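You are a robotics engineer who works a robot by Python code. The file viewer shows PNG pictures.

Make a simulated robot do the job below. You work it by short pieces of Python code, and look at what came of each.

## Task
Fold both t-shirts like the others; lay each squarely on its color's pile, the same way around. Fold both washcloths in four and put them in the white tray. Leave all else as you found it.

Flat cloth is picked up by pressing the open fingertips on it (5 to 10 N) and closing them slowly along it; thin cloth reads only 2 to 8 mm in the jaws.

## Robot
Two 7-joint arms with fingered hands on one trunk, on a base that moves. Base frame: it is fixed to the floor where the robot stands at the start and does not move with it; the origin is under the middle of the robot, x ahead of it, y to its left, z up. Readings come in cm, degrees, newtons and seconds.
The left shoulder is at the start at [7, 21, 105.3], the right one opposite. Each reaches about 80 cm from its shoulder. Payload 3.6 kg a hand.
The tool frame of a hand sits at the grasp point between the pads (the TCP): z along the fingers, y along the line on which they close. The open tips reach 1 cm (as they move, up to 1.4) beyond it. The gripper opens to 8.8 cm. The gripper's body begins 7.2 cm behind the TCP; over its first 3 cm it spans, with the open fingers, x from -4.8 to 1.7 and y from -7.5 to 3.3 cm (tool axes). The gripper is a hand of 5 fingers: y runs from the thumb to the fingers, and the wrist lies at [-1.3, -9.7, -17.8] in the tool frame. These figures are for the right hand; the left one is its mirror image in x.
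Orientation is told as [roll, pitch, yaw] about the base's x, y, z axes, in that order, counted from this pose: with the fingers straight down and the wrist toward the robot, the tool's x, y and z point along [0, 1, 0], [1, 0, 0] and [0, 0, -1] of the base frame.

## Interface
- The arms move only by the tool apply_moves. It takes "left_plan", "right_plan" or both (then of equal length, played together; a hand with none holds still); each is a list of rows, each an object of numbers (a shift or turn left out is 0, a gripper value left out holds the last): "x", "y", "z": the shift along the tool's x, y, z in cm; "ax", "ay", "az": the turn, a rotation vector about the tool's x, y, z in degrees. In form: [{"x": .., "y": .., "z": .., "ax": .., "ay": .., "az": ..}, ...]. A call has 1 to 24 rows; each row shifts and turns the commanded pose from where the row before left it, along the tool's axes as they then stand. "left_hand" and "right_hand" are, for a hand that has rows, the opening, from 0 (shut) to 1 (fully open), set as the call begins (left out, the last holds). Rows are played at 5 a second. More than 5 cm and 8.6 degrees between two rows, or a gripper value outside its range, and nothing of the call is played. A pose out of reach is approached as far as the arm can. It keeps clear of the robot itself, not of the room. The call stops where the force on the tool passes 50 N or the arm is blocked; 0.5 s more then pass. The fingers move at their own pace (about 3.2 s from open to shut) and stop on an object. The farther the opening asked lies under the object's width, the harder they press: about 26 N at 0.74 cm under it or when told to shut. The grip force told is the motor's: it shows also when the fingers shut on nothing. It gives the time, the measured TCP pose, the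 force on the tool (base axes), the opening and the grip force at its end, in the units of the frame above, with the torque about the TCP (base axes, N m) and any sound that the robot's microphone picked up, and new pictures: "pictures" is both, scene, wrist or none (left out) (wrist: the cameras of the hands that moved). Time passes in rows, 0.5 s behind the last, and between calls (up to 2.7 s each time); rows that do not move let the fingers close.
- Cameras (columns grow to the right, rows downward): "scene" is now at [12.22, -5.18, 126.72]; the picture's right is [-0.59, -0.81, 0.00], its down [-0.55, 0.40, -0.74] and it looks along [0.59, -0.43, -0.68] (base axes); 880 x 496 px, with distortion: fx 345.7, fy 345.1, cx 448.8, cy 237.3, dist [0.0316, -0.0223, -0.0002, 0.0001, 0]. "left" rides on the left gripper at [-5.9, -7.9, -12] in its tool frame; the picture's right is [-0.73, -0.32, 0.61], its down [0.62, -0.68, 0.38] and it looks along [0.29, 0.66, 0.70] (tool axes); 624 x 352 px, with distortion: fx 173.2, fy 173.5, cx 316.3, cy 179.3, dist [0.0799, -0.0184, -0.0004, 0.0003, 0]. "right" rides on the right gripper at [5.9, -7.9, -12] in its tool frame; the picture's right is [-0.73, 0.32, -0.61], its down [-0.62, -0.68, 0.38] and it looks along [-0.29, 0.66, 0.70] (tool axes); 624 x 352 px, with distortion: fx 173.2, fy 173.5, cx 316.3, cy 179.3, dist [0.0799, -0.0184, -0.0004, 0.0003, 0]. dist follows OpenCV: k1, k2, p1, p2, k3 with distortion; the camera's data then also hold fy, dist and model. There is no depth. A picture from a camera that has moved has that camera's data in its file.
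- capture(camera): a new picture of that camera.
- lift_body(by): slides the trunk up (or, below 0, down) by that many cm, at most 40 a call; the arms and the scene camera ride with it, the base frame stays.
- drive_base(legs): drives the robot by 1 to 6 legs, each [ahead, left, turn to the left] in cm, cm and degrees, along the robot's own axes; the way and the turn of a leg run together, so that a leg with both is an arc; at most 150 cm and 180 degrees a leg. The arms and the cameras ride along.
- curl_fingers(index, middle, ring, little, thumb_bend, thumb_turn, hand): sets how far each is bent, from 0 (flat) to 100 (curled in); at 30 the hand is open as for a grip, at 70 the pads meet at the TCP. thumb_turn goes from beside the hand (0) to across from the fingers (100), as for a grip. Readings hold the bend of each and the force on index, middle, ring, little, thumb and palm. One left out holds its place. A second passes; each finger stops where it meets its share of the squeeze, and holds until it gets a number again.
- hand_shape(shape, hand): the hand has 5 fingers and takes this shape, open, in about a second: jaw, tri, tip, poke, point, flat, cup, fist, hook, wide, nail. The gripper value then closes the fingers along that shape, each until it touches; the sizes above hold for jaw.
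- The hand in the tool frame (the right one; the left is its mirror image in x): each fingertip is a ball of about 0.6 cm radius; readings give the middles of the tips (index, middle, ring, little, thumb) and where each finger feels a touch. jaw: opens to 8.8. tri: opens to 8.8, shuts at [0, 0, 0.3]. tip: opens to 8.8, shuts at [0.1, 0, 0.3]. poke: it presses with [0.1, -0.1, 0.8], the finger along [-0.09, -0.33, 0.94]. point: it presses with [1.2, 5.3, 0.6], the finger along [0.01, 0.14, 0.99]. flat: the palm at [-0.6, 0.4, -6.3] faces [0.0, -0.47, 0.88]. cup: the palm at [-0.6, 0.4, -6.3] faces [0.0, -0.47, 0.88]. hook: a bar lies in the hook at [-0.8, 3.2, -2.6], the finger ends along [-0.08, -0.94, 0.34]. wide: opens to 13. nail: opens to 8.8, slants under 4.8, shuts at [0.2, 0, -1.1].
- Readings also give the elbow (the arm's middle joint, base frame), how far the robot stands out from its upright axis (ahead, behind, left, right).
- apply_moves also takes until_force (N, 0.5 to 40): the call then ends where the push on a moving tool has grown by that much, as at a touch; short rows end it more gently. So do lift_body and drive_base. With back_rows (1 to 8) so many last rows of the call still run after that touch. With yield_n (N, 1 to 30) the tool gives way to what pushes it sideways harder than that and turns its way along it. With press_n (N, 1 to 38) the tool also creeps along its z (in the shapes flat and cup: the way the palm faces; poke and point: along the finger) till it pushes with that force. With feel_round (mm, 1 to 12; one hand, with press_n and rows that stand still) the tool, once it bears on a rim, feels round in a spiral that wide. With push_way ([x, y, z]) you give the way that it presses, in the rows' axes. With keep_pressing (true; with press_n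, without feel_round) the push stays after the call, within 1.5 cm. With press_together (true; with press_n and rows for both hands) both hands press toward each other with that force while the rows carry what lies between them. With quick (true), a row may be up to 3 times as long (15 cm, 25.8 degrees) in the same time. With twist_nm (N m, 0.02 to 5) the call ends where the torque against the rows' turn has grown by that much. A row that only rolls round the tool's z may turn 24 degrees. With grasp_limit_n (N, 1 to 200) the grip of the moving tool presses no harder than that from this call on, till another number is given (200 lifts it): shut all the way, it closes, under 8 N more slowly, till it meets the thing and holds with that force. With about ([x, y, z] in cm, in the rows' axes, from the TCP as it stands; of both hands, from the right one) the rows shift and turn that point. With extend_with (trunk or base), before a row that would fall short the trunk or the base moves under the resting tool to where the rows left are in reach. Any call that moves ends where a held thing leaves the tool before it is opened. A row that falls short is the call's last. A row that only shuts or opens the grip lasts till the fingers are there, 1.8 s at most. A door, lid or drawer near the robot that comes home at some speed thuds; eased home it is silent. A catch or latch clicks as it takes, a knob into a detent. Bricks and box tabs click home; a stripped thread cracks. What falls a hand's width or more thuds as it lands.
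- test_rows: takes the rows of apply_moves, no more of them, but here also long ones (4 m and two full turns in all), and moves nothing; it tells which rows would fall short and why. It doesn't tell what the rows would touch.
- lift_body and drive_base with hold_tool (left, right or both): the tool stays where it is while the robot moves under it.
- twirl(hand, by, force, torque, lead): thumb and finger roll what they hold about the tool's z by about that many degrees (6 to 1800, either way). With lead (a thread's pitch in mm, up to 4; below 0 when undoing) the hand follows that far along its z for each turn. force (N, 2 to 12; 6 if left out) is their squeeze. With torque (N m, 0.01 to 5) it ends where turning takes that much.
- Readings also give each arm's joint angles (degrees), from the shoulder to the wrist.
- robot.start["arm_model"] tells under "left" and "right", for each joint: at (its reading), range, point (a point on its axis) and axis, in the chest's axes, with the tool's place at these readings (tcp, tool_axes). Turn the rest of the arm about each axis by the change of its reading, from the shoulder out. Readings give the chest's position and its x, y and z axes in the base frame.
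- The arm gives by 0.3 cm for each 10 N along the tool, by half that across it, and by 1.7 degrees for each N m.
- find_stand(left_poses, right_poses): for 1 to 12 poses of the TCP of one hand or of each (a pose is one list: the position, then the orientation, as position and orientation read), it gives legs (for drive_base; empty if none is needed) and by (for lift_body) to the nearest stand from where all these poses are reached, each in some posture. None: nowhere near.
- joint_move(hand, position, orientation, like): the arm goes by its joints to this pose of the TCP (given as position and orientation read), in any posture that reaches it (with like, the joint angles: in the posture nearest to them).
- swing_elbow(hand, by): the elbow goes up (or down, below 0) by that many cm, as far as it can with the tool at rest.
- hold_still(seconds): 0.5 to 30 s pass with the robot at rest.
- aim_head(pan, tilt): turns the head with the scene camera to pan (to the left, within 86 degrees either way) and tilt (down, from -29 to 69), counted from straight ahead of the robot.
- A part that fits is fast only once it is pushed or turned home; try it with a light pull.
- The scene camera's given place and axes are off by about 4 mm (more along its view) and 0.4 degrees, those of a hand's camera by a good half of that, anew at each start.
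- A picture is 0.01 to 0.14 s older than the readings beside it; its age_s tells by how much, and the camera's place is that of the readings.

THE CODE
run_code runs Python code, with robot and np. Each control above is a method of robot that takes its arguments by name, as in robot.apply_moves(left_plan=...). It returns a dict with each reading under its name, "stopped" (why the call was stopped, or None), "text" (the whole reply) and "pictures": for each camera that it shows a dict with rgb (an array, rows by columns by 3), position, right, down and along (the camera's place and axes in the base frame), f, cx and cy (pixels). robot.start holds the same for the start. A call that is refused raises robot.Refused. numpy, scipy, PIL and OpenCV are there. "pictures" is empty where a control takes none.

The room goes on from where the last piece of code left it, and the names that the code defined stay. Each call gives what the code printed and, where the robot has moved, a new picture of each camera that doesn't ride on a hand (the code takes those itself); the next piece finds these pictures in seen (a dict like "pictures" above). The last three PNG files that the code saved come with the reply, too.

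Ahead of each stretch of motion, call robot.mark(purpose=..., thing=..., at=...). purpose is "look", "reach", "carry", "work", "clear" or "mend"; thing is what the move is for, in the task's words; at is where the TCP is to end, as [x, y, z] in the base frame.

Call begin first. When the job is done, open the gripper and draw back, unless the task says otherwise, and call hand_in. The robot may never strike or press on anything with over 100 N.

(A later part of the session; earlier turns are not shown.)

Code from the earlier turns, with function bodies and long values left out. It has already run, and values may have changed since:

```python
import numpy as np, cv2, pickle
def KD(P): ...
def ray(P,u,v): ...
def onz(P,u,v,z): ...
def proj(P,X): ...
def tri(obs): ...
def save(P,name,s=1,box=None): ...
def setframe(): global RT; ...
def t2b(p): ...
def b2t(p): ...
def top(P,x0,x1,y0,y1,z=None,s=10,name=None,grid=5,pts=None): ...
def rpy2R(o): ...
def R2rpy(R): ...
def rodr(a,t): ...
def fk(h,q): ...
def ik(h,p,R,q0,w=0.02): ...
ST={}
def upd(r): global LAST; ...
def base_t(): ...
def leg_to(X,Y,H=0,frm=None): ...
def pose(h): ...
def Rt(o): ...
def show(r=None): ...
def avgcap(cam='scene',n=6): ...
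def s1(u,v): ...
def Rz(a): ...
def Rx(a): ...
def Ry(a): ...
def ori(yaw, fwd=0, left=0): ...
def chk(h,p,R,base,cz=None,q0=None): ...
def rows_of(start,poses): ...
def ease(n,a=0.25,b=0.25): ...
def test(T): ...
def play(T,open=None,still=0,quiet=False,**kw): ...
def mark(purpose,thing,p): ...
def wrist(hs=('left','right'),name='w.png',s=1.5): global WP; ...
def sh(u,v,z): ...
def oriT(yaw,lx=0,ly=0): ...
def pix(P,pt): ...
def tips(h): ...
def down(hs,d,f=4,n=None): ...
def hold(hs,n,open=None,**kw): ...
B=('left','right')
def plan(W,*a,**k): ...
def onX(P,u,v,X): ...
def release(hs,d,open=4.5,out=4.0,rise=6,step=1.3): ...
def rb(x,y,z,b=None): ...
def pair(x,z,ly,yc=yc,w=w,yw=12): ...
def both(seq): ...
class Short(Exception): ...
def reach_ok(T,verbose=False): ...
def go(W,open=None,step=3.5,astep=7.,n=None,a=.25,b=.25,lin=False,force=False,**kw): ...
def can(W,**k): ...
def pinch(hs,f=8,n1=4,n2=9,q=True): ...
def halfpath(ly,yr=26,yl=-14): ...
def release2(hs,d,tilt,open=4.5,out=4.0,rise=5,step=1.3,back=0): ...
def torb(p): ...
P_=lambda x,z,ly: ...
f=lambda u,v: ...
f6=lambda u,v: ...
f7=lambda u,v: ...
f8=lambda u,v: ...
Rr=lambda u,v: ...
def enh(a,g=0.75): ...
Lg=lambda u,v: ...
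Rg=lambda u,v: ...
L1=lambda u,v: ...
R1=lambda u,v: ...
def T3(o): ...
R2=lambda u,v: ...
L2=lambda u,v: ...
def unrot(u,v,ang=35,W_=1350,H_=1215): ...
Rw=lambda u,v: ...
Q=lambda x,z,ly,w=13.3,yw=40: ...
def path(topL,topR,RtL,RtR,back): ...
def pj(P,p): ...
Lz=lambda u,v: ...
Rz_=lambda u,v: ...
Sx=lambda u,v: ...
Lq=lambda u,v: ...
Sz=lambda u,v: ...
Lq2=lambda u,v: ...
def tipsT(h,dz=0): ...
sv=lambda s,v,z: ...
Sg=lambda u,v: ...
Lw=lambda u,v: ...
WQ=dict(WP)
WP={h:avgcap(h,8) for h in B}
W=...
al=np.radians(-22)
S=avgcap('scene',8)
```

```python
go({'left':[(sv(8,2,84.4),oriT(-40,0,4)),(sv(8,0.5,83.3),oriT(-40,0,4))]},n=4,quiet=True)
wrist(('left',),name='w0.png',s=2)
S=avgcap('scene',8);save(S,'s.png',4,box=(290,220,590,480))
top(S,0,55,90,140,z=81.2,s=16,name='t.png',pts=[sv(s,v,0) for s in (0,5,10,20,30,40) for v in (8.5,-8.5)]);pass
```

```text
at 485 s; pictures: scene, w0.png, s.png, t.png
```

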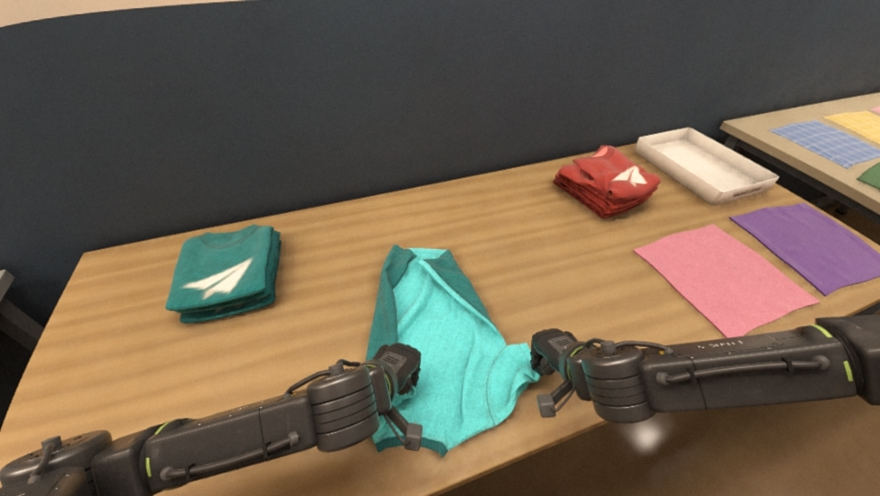

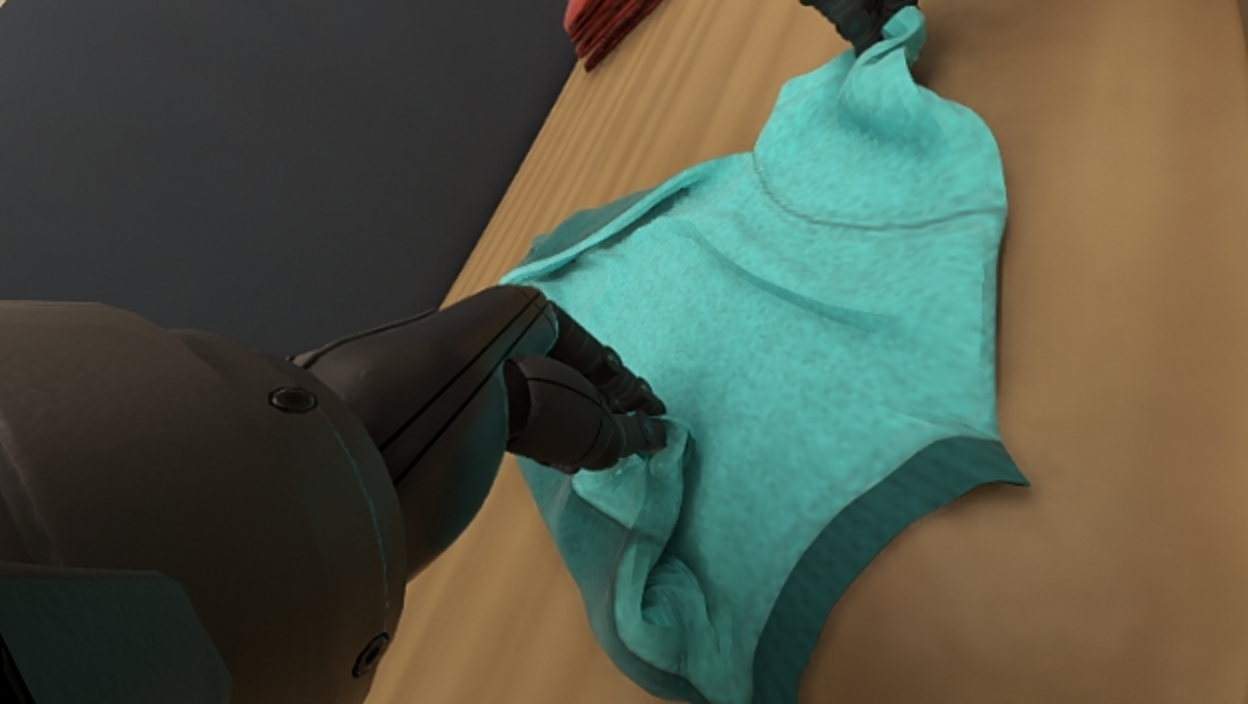

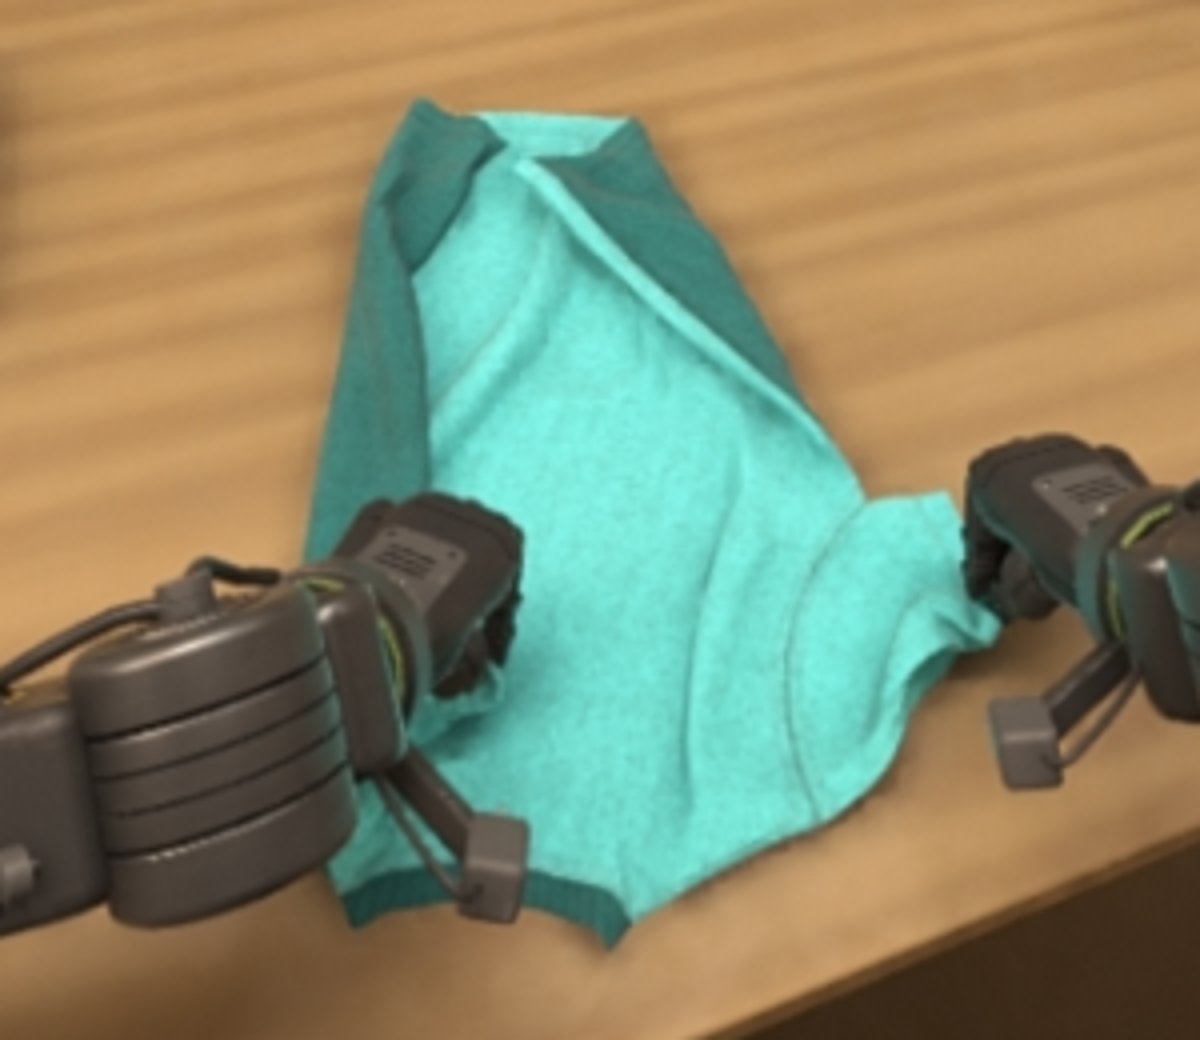

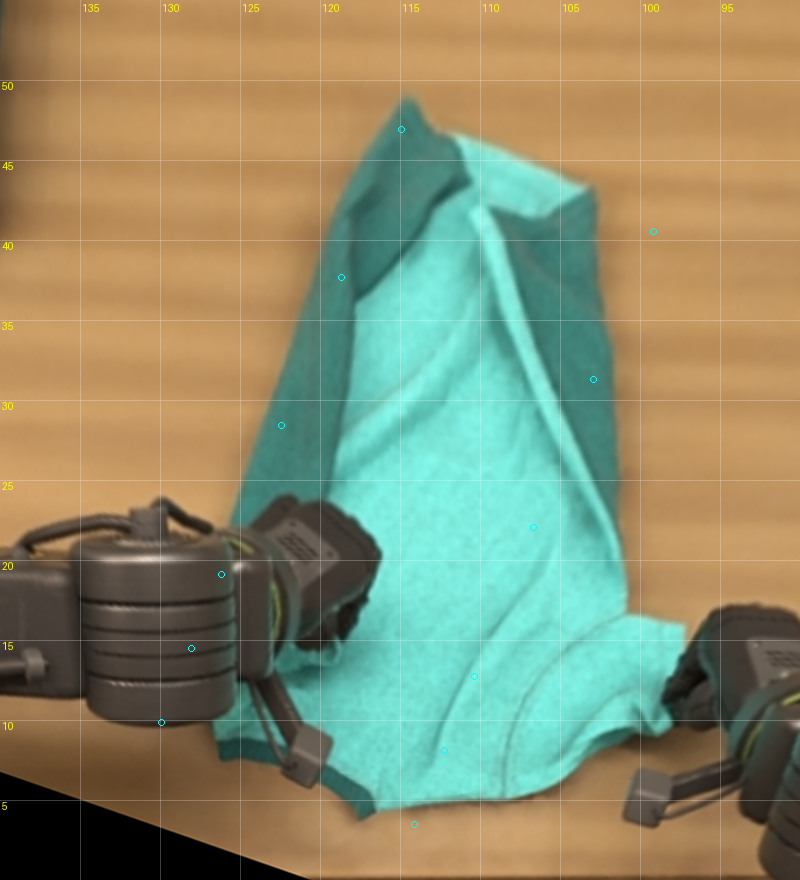

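```python
mark('clear','green t-shirt',sv(14,16,92))
go({'left':[sv(8,0.2,83.2),sv(8.2,-.8,83.4),sv(8.5,-1.2,85),sv(9,0,88),(sv(14,16,92),oriT(-48,0,5))]},open=3.5,step=1.8,a=.7,b=.2,quiet=True)
mark('work','green t-shirt',sv(10,-3,84))
go({'right':[(sv(11.5,-18,85.6),oriT(-3,0,3)),(sv(11,-11,86.6),oriT(-2,0,3)),(sv(10.5,-5,86.2),oriT(0,0,3))]},step=1.6)
S=avgcap('scene',8);save(S,'s.png',4,box=(290,220,590,480));wrist()
top(S,0,55,90,140,z=81.2,s=16,name='t.png',pts=[sv(s,v,0) for s in (0,5,10,20,30,40) for v in (8.5,-8.5)]);pass
```

```text
t 492.1 stopped None base [-22.7 125.8 -18.8] chest z 118.16
  left [ 25.62 131.73  92.02] [ -0.1  -4.7 -47.5] F [0.1 0.  0.3] open 3.55 gf 0.0 ff [0.0, 0.1, 0.0, 0.0, 0.1, 0.0] q [65, 76, -82, 132, 49, -46, 40]
  right [ 14.58 113.42  86.17] [-0.1 -2.6 -0.3] F [ 0.4 -0.3 -0.6] open 0.0 gf 25.6 ff [0.1, 0.1, 0.1, 0.0, 0.1, 0.0] q [84, 23, -116, 127, 26, -76, 102]
   ["right joints allow a turn about the tool's z of: [70.0, -70.0]"]
at 492 s; pictures: scene, s.png, w.png, t.png
```

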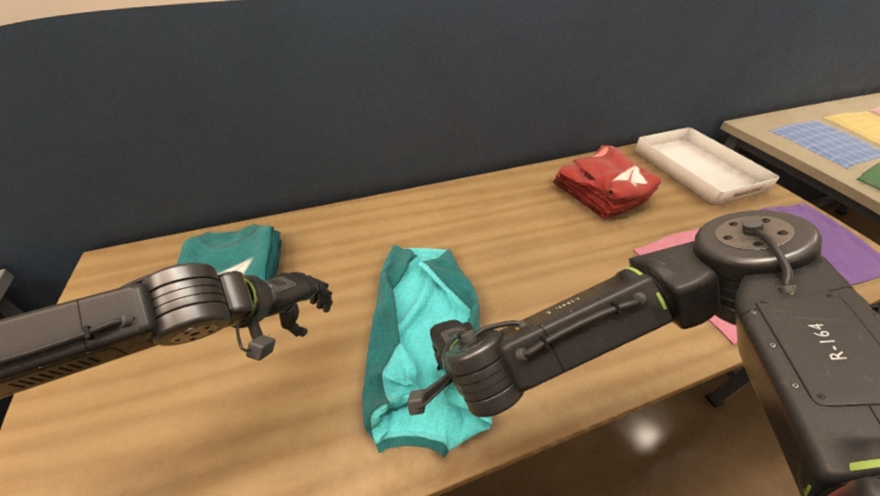

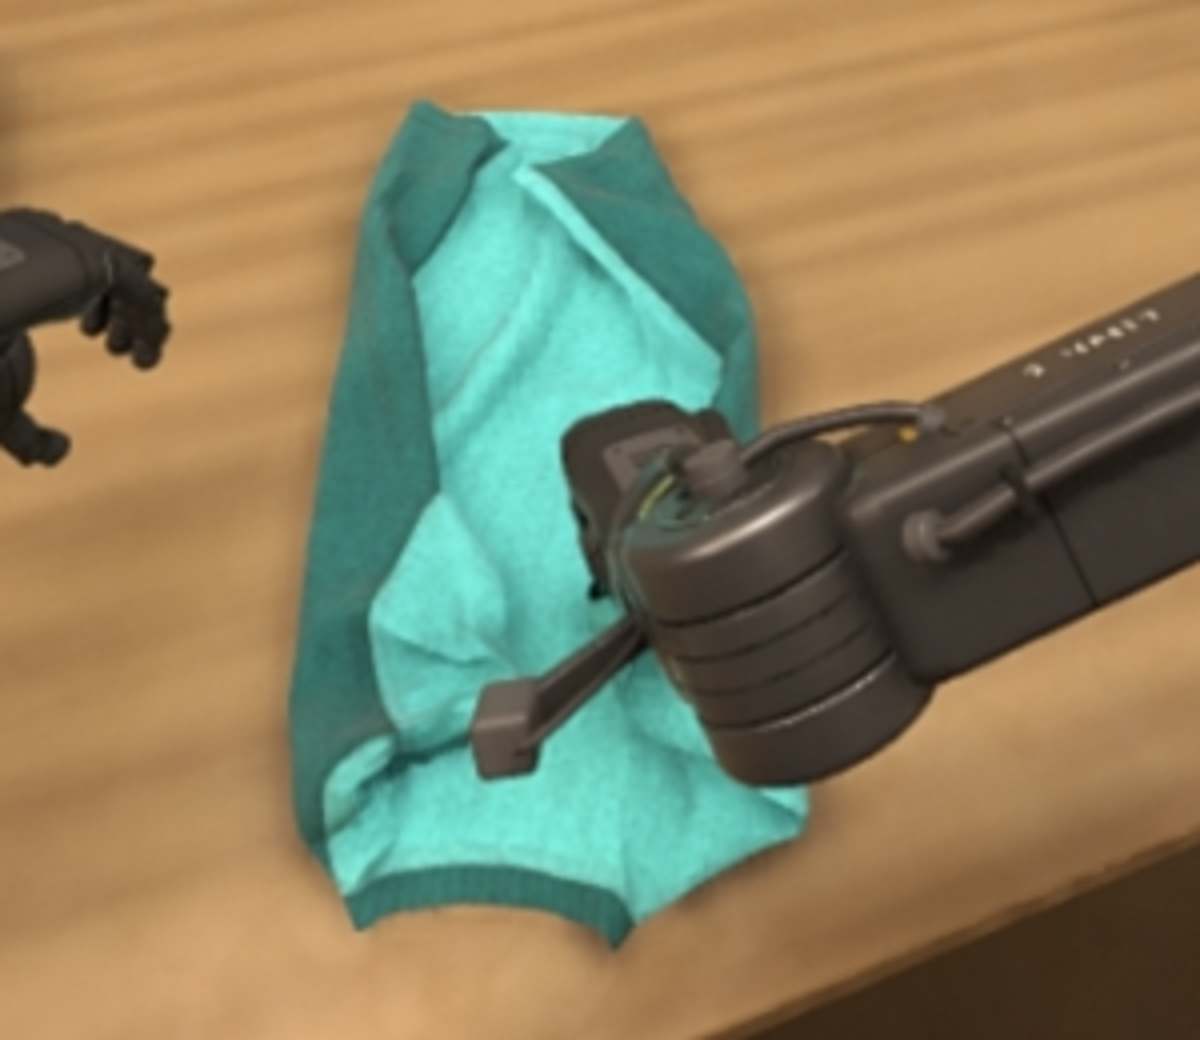

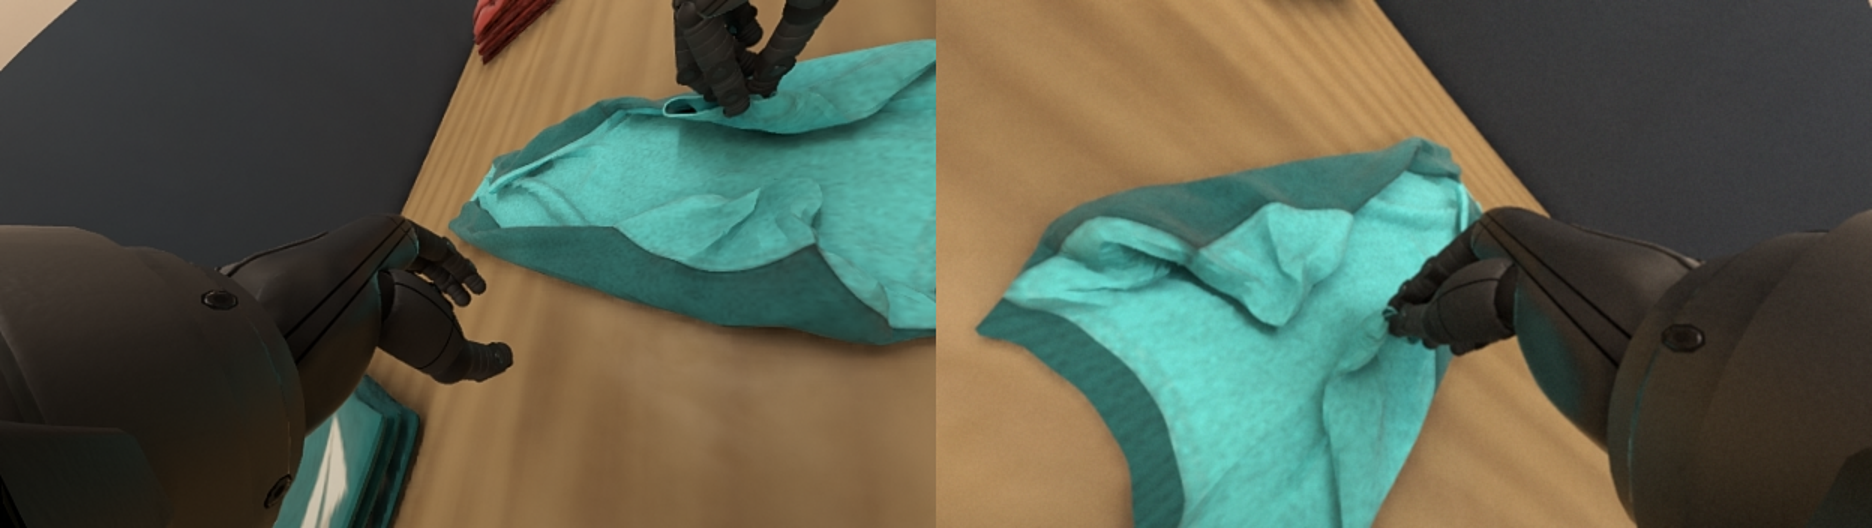

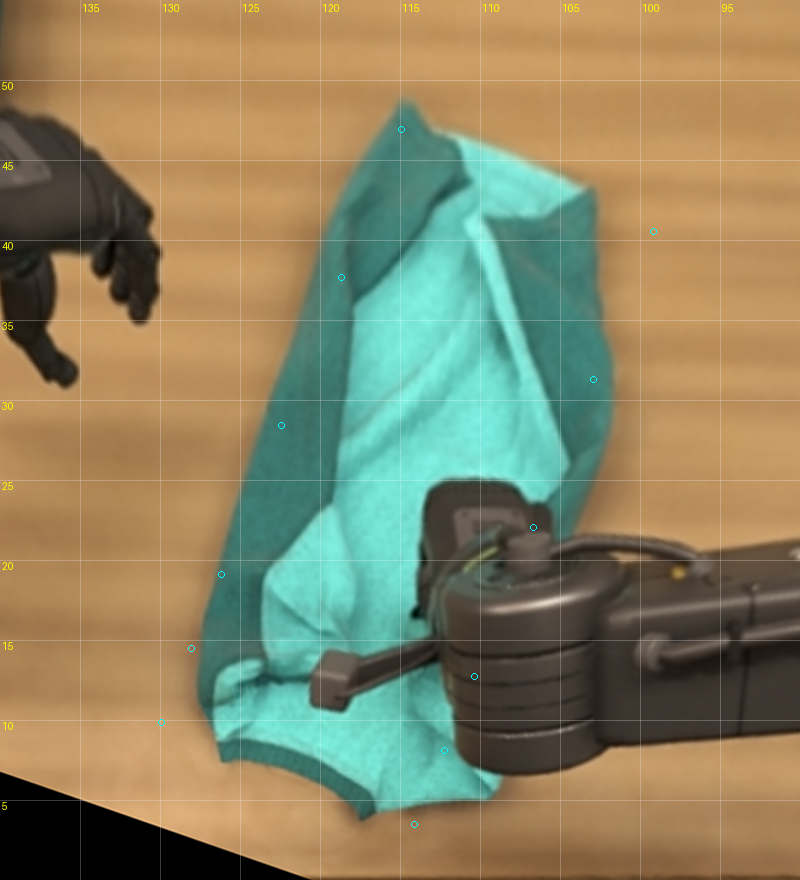

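```python
go({'right':[(sv(11,-2,85.8),oriT(3,0,3)),(sv(11.5,0.5,85.2),oriT(6,0,3))]},n=5)
S=avgcap('scene',8);save(S,'s.png',4,box=(290,220,590,480));wrist()
top(S,0,55,90,140,z=81.2,s=16,name='t.png',pts=[sv(s,v,0) for s in (0,5,10,20,30,40) for v in (8.5,-8.5)]);pass
```

```text
t 493.6 stopped None base [-22.7 125.8 -18.8] chest z 118.17
  left [ 25.61 131.73  92.02] [ -0.1  -4.7 -47.5] F [-0.3  0.1  0.2] open 3.55 gf 0.0 ff [0.0, 0.0, 0.0, 0.0, 0.0, 0.0] q [65, 76, -82, 132, 48, -46, 40]
  right [ 17.56 118.21  85.18] [ 0.2 -3.2  6.1] F [ 0.4 -0.1 -0.7] open 0.0 gf 25.8 ff [0.0, 0.1, 0.0, 0.0, 0.0, 0.1] q [83, 15, -114, 118, 28, -70, 97]
   ["right joints allow a turn about the tool's z of: [90.0, -70.0]"]
at 494 s; pictures: scene, s.png, w.png, t.png
```

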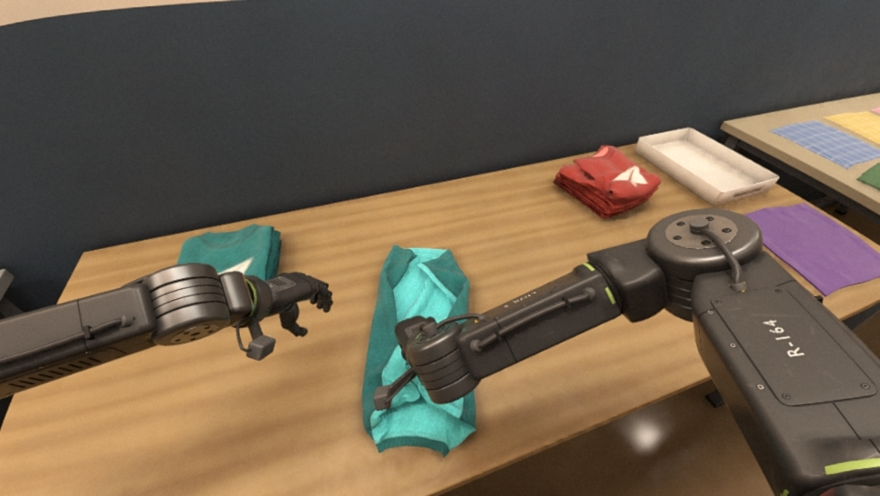

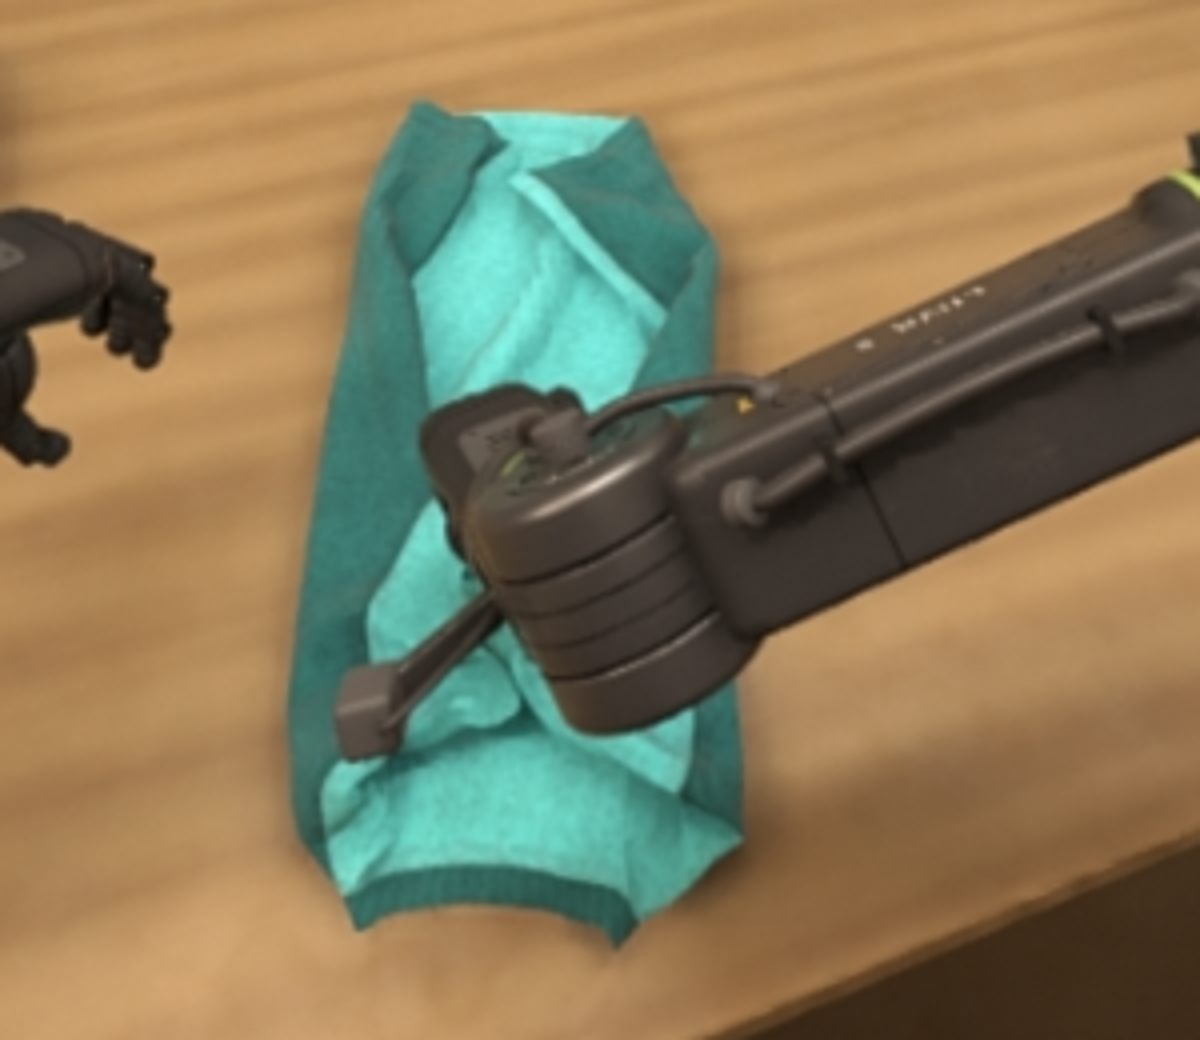

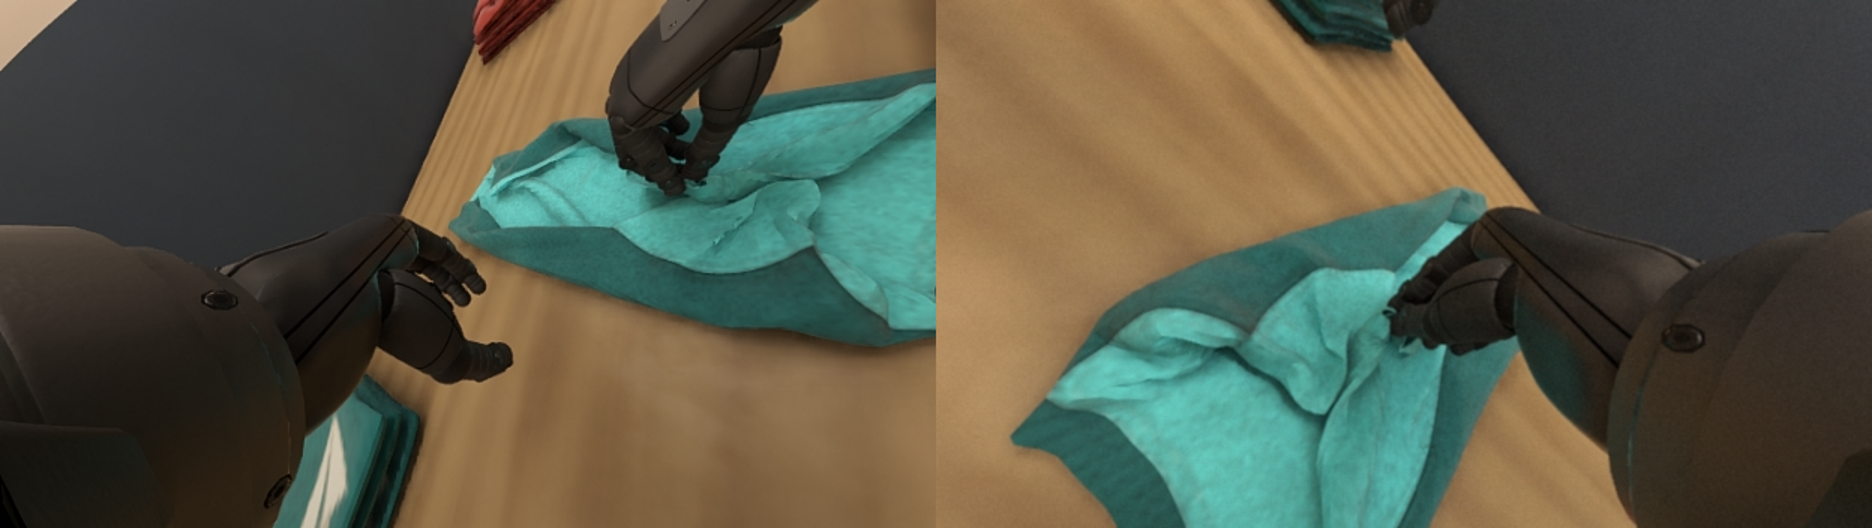

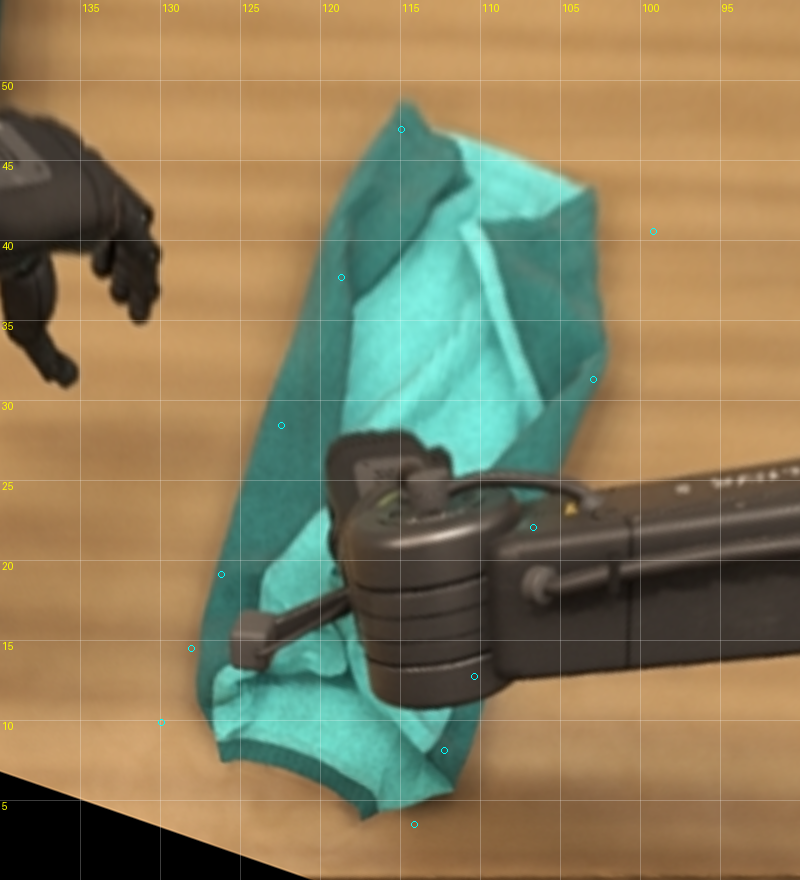

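```python
go({'right':[(sv(11.8,2.6,84.8),oriT(8,0,3)),(sv(11.8,3.2,83.9),oriT(8,0,3))]},n=4,quiet=True)
mark('clear','green t-shirt',sv(30,-12,91))
go({'right':[sv(11.8,3.4,83.9),sv(11.6,3.9,84.3),sv(11.5,4,86),sv(13,2,89.5),(sv(30,-13,91),oriT(0,0,6))],
    'left':[sv(15,16,92),sv(16,16,92),sv(18,16,92),sv(22,16,92),(sv(30,15,91),oriT(-42,0,6))]},open={'right':3.8,'left':5},step=2,a=.7,b=.2)
S=avgcap('scene',8);G6=S;save(S,'s.png',4,box=(290,220,590,480));wrist()
top(S,0,55,90,140,z=81.2,s=16,name='t.png',pts=[sv(s,v,0) for s in (0,5,10,20,30,40) for v in (8.5,-8.5)]);pass
```

```text
t 500.1 stopped None base [-22.7 125.8 -18.8] chest z 118.21
  left [ 39.98 124.53  90.96] [ -0.   -5.9 -42.4] F [-0.3  0.2  0.6] open 4.95 gf 0.1 ff [0.1, 0.1, 0.1, 0.0, 0.1, 0.0] q [71, 52, -83, 97, 56, -45, 31]
  right [29.52 98.69 90.93] [ 0.  -6.2 -0. ] F [ 0.5 -0.1 -0.3] open 3.74 gf 0.1 ff [0.0, 0.0, 0.1, 0.1, 0.0, 0.0] q [94, 35, -114, 101, 44, -44, 72]
   ["left joints allow a turn about the tool's z of: [90.0, -130.0]", "right joints allow a turn about the tool's z of: [110.0, -20.0]"]
at 500 s; pictures: scene, s.png, w.png, t.png
```

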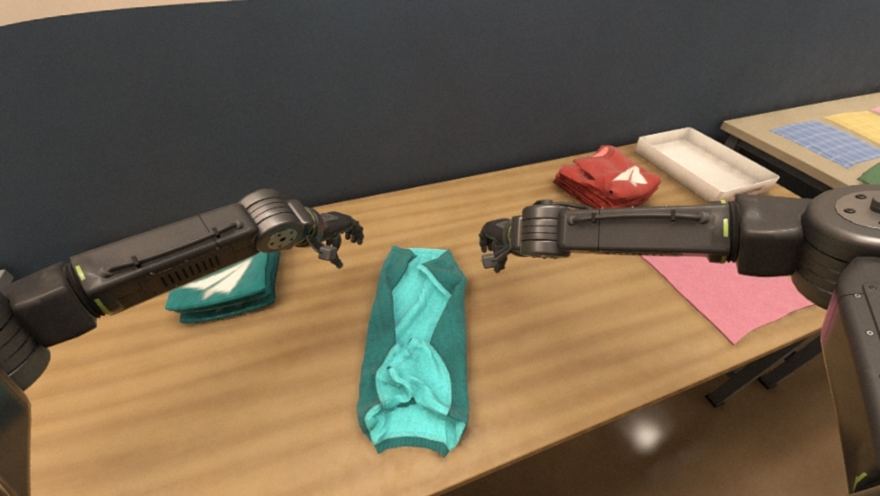

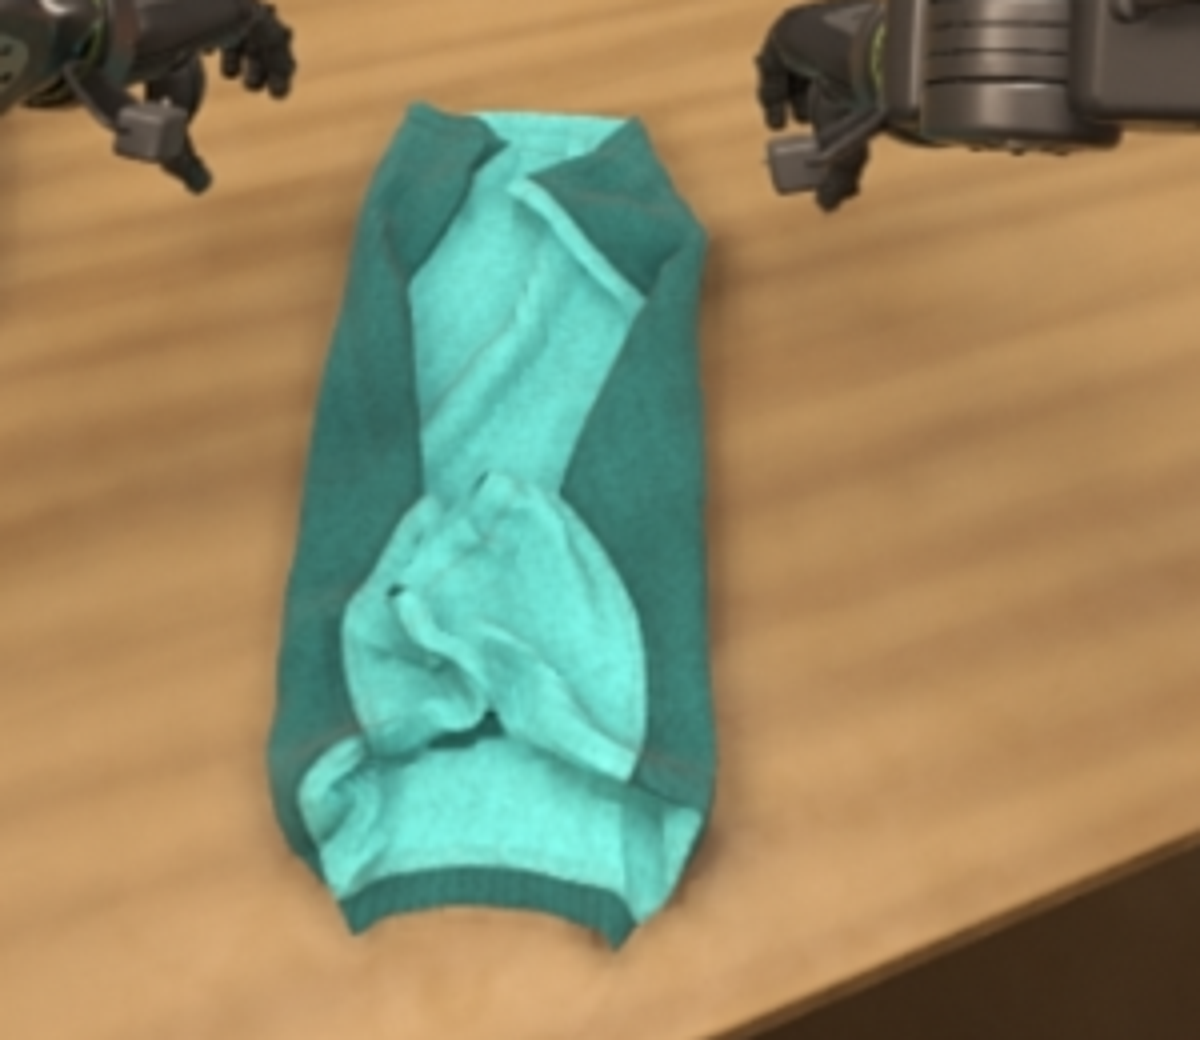

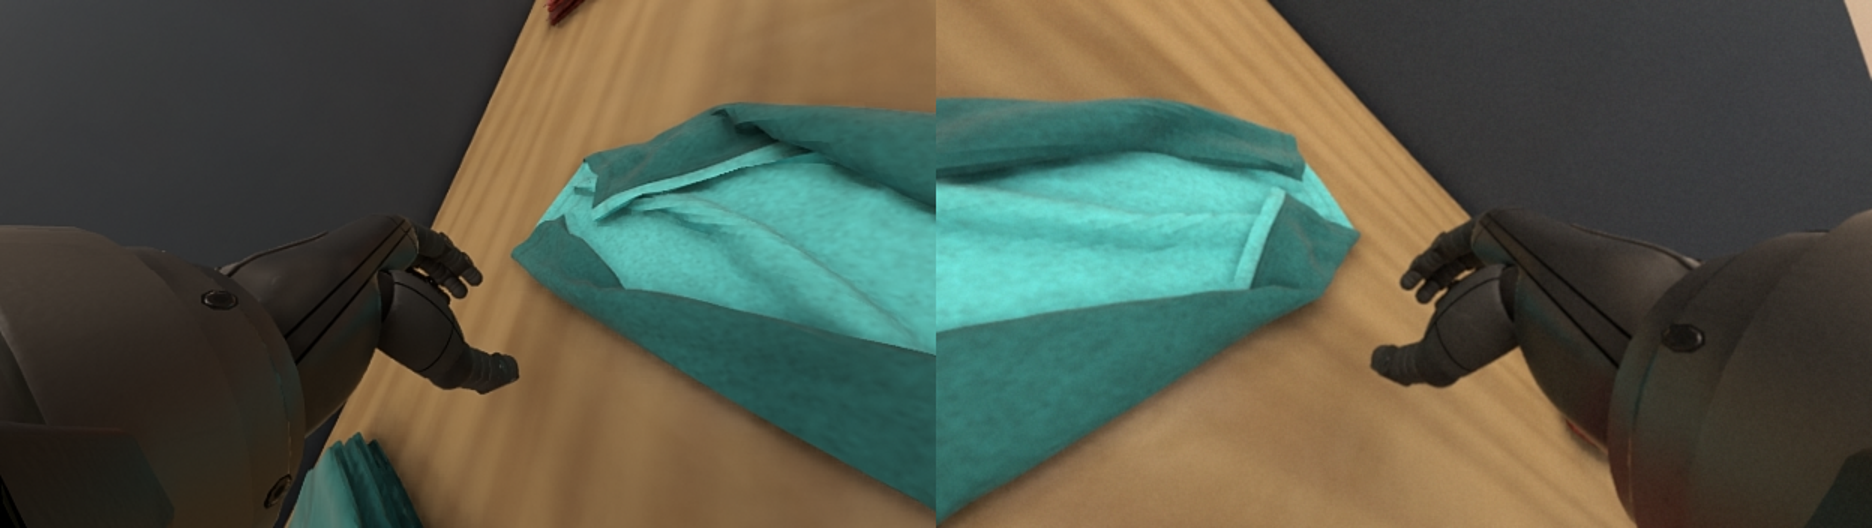

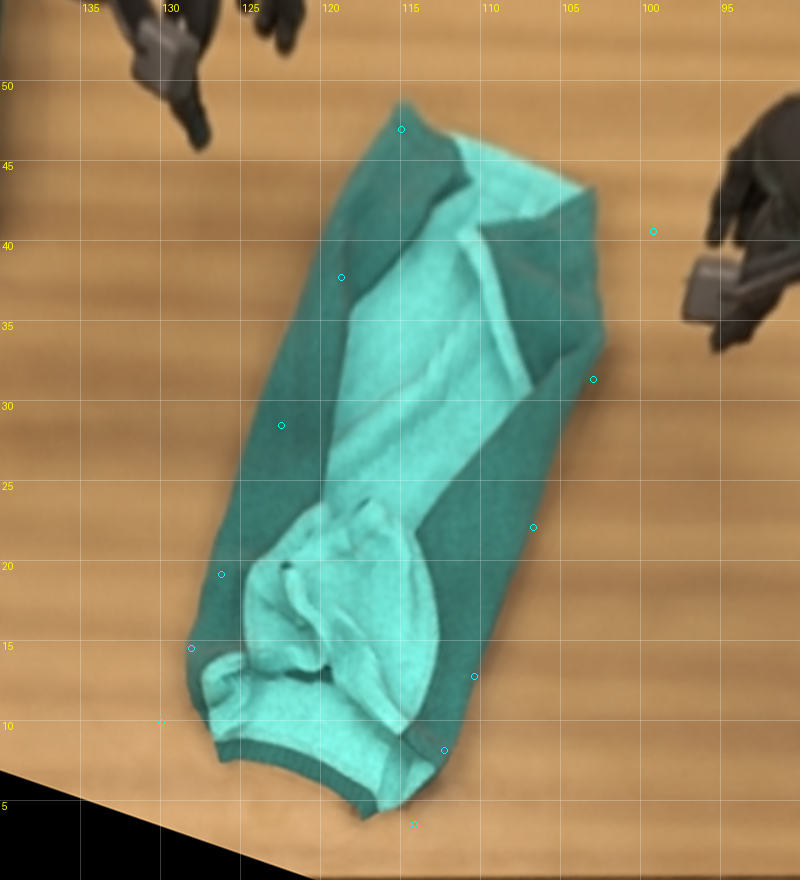

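```python
al=np.radians(-18);a_=np.array([np.cos(al),np.sin(al),0]);n_=np.array([-np.sin(al),np.cos(al),0]);N0=np.array([5.55,121.8,0])
Sg=lambda u,v:(G6,290+u/4,220+v/4);Lw=lambda u,v:(WP['left'],u/1.5,v/1.5);Rw=lambda u,v:(WP['right'],(u-936)/1.5,v/1.5)
tosv=lambda p:np.array([(p-N0)@a_,(p-N0)@n_,p[2]]).round(1)
for k,o in dict(hl=[Sg(412,102),Lw(512,256),Rw(1295,137)],hr=[Sg(637,118),Lw(584,159),Rw(1358,232)]).items():
    p,e=T3(o);print(k,p,tosv(p),e)
def PP(s,z,ly,vc=0.1,w=5.3,yw=20,ds=0.): return (sv(s+ds,vc+w,z),oriT(-18-yw,0,ly)),(sv(s-ds,vc-w,z),oriT(-18+yw,0,ly))
W0=both([PP(39.5,86,5,w=6.3,ds=.4),PP(40.5,81.8,3,ds=.4)])
W1=both([PP(38.5,86.5,6),PP(31,92.5,8),PP(21,94.5,8),PP(12,91,4),PP(6,85.3,0),PP(2,87,-3)])
print(can(W0,step=2.5),can({h:W0[h]+W1[h] for h in B},step=2.5))
```

```text
hl [ 48.7 114.8  81.1] [43.2  6.7 81.1] [0.05, 0.24, 0.29]
hr [ 43.  102.9  81.4] [41.5 -6.4 81.4] [0.23, 0.06, 0.17]
9 rows: every row is in reach
32 rows: left hand would fall short: row 15, 16 (row 15: joint 4 at its end (1 is at the shoulder); short by 2.2 cm and 1.0 degrees; the last pose is in reach with the trunk moved by 5.0 cm; with extend_with the robot looks for a place from which the rows are in reach)
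True False
at 500 s; pictures: scene
```

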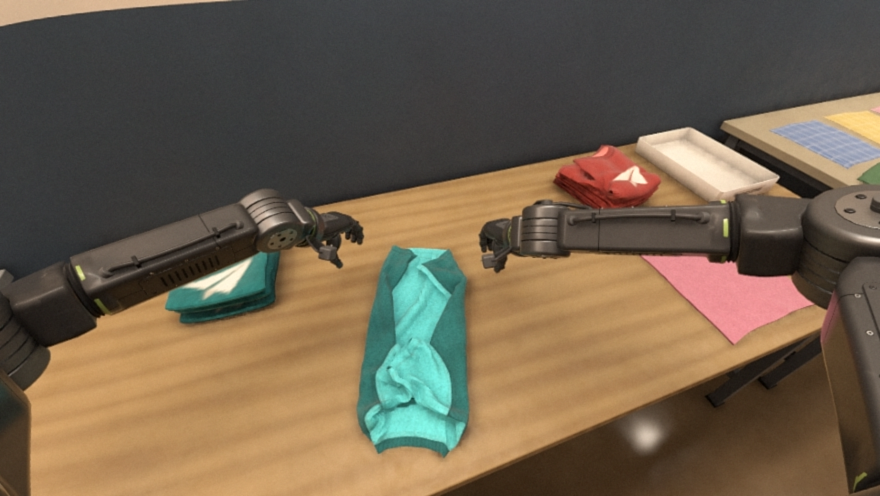

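```python
mark('reach','green t-shirt',sv(40.5,-5,81.5))
W0=both([PP(39.8,86,5,w=6.4,ds=.6),PP(40.5,81.9,3,vc=0.0,w=5.2,ds=.7)])
go(W0,open=5.4,step=2.5)
wrist(name='w0.png')
```

```text
t 503.2 stopped None base [-22.7 125.8 -18.8] chest z 118.13
  left [ 46.44 113.97  81.96] [ -0.   -3.4 -37.9] F [-0.4  0.1  0.4] open 5.33 gf 0.0 ff [0.0, 0.0, 0.0, 0.1, 0.0, 0.1] q [68, 21, -84, 55, 58, -38, 25]
  right [ 41.85 104.63  81.91] [ 0.3 -2.9  2. ] F [ 0.5 -0.1 -0.2] open 5.38 gf 0.1 ff [0.0, 0.0, 0.0, 0.0, 0.1, 0.0] q [79, 3, -112, 46, 70, -31, 42]
   ["left joints allow a turn about the tool's z of: [10.0, -70.0]", "right joints allow a turn about the tool's z of: [40.0, 0.0]"]
at 503 s; pictures: scene, w0.png
```

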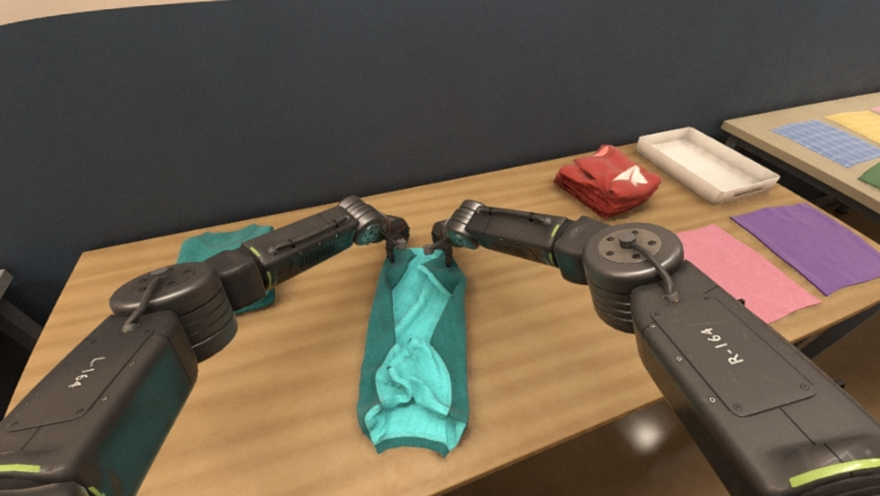

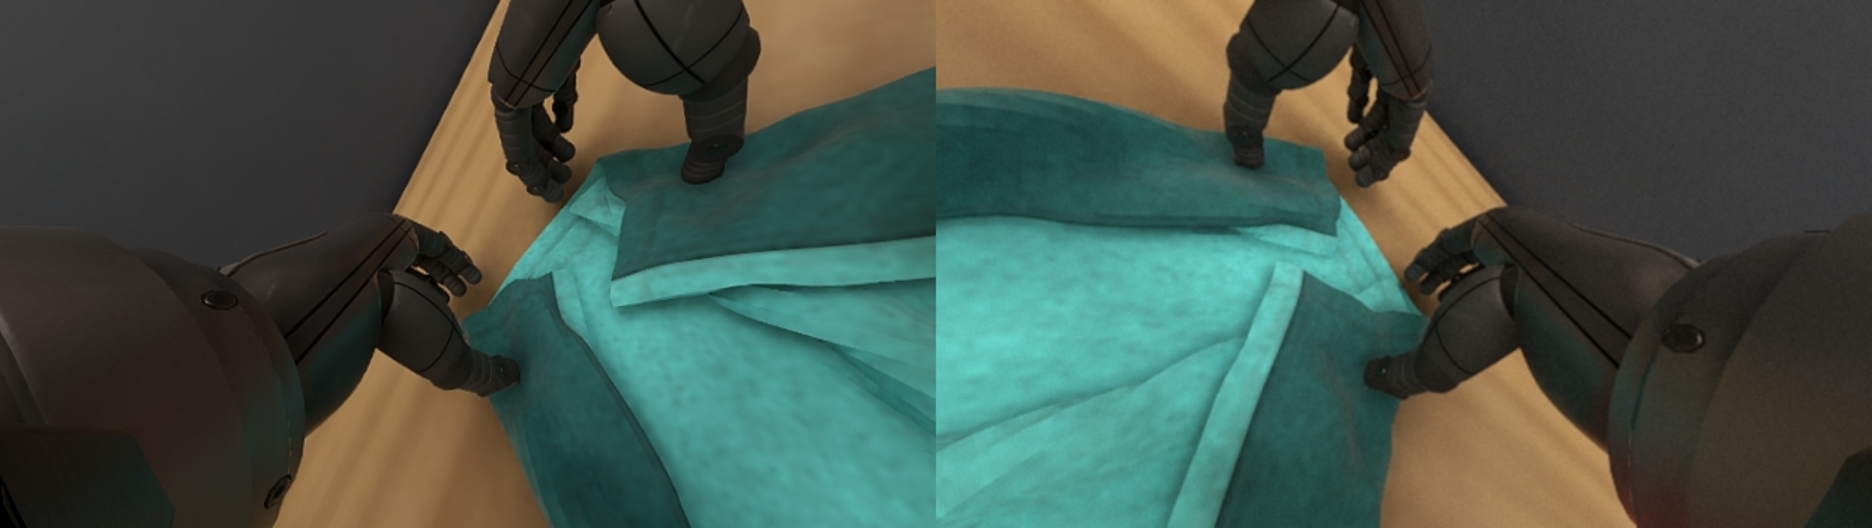

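```python
pinch(B,9)
assert all(ST[h+'_finger_force']>15 for h in B)
S=avgcap('scene',4);top(S,0,55,90,140,z=81.2,s=12,name='t0.png',pts=[sv(s,v,0) for s in (0,21,42) for v in (8.5,0,-8.5)])
mark('work','green t-shirt',sv(6,-5,85.3))
go(both([PP(39,86,5,w=5.3,ds=.6),PP(33.5,91,7,w=5.4,ds=.4),PP(27,93,8,w=5.4,ds=.3)]),step=1.8)
S=avgcap('scene',6);save(S,'s.png',4,box=(290,220,590,480));wrist()
```

```text
t 508.9 stopped None base [-22.7 125.8 -18.8] chest z 118.13
  left [ 46.36 113.94  81.16] [ -0.   -3.4 -37.9] F [ 0.  -0.1  8.8] open 0.0 gf 26.0 ff [0.1, 0.0, 0.1, 0.0, 0.0, 0.0] q [67, 20, -84, 52, 59, -36, 23]
  right [ 41.74 104.62  81.24] [ 0.3 -3.   2.1] F [-1.2  0.3  8.8] open 0.0 gf 26.1 ff [0.0, 0.0, 0.0, 0.1, 0.0, 0.0] q [77, 2, -111, 43, 71, -30, 39]
   ["left joints allow a turn about the tool's z of: [0.0, -70.0]", "right joints allow a turn about the tool's z of: [40.0, 0.0]"]
   left tips [[-0.55, 0.01, 0.33], [0.92, 0.0, 0.34], [2.31, -0.32, 0.0], [3.53, 0.02, -0.95], [-0.01, -1.1, 0.28]]
   right tips [[0.53, -0.07, 0.23], [-0.95, -0.14, 0.32], [-2.36, -0.15, 0.09], [-3.59, 3.17, -0.96], [-0.09, -1.44, 0.21]]
t 512.8 stopped None base [-22.7 125.8 -18.8] chest z 118.01
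  left [ 33.28 118.57  92.57] [  0.1  -7.9 -37.8] F [-0.  -0.2  0.8] open 0.0 gf 26.0 ff [0.0, 0.0, 0.0, 0.0, 0.1, 0.1] q [68, 47, -80, 111, 39, -60, 55]
  right [ 29.38 108.61  92.49] [-0.1 -8.1  1.7] F [ 1.3  0.2 -0.4] open 0.0 gf 25.5 ff [0.1, 0.0, 0.0, 0.1, 0.0, 0.1] q [93, 24, -110, 104, 40, -55, 82]
   ["left joints allow a turn about the tool's z of: [130.0, -130.0]", "right joints allow a turn about the tool's z of: [110.0, -40.0]"]
at 513 s; pictures: scene, t0.png, s.png, w.png
```

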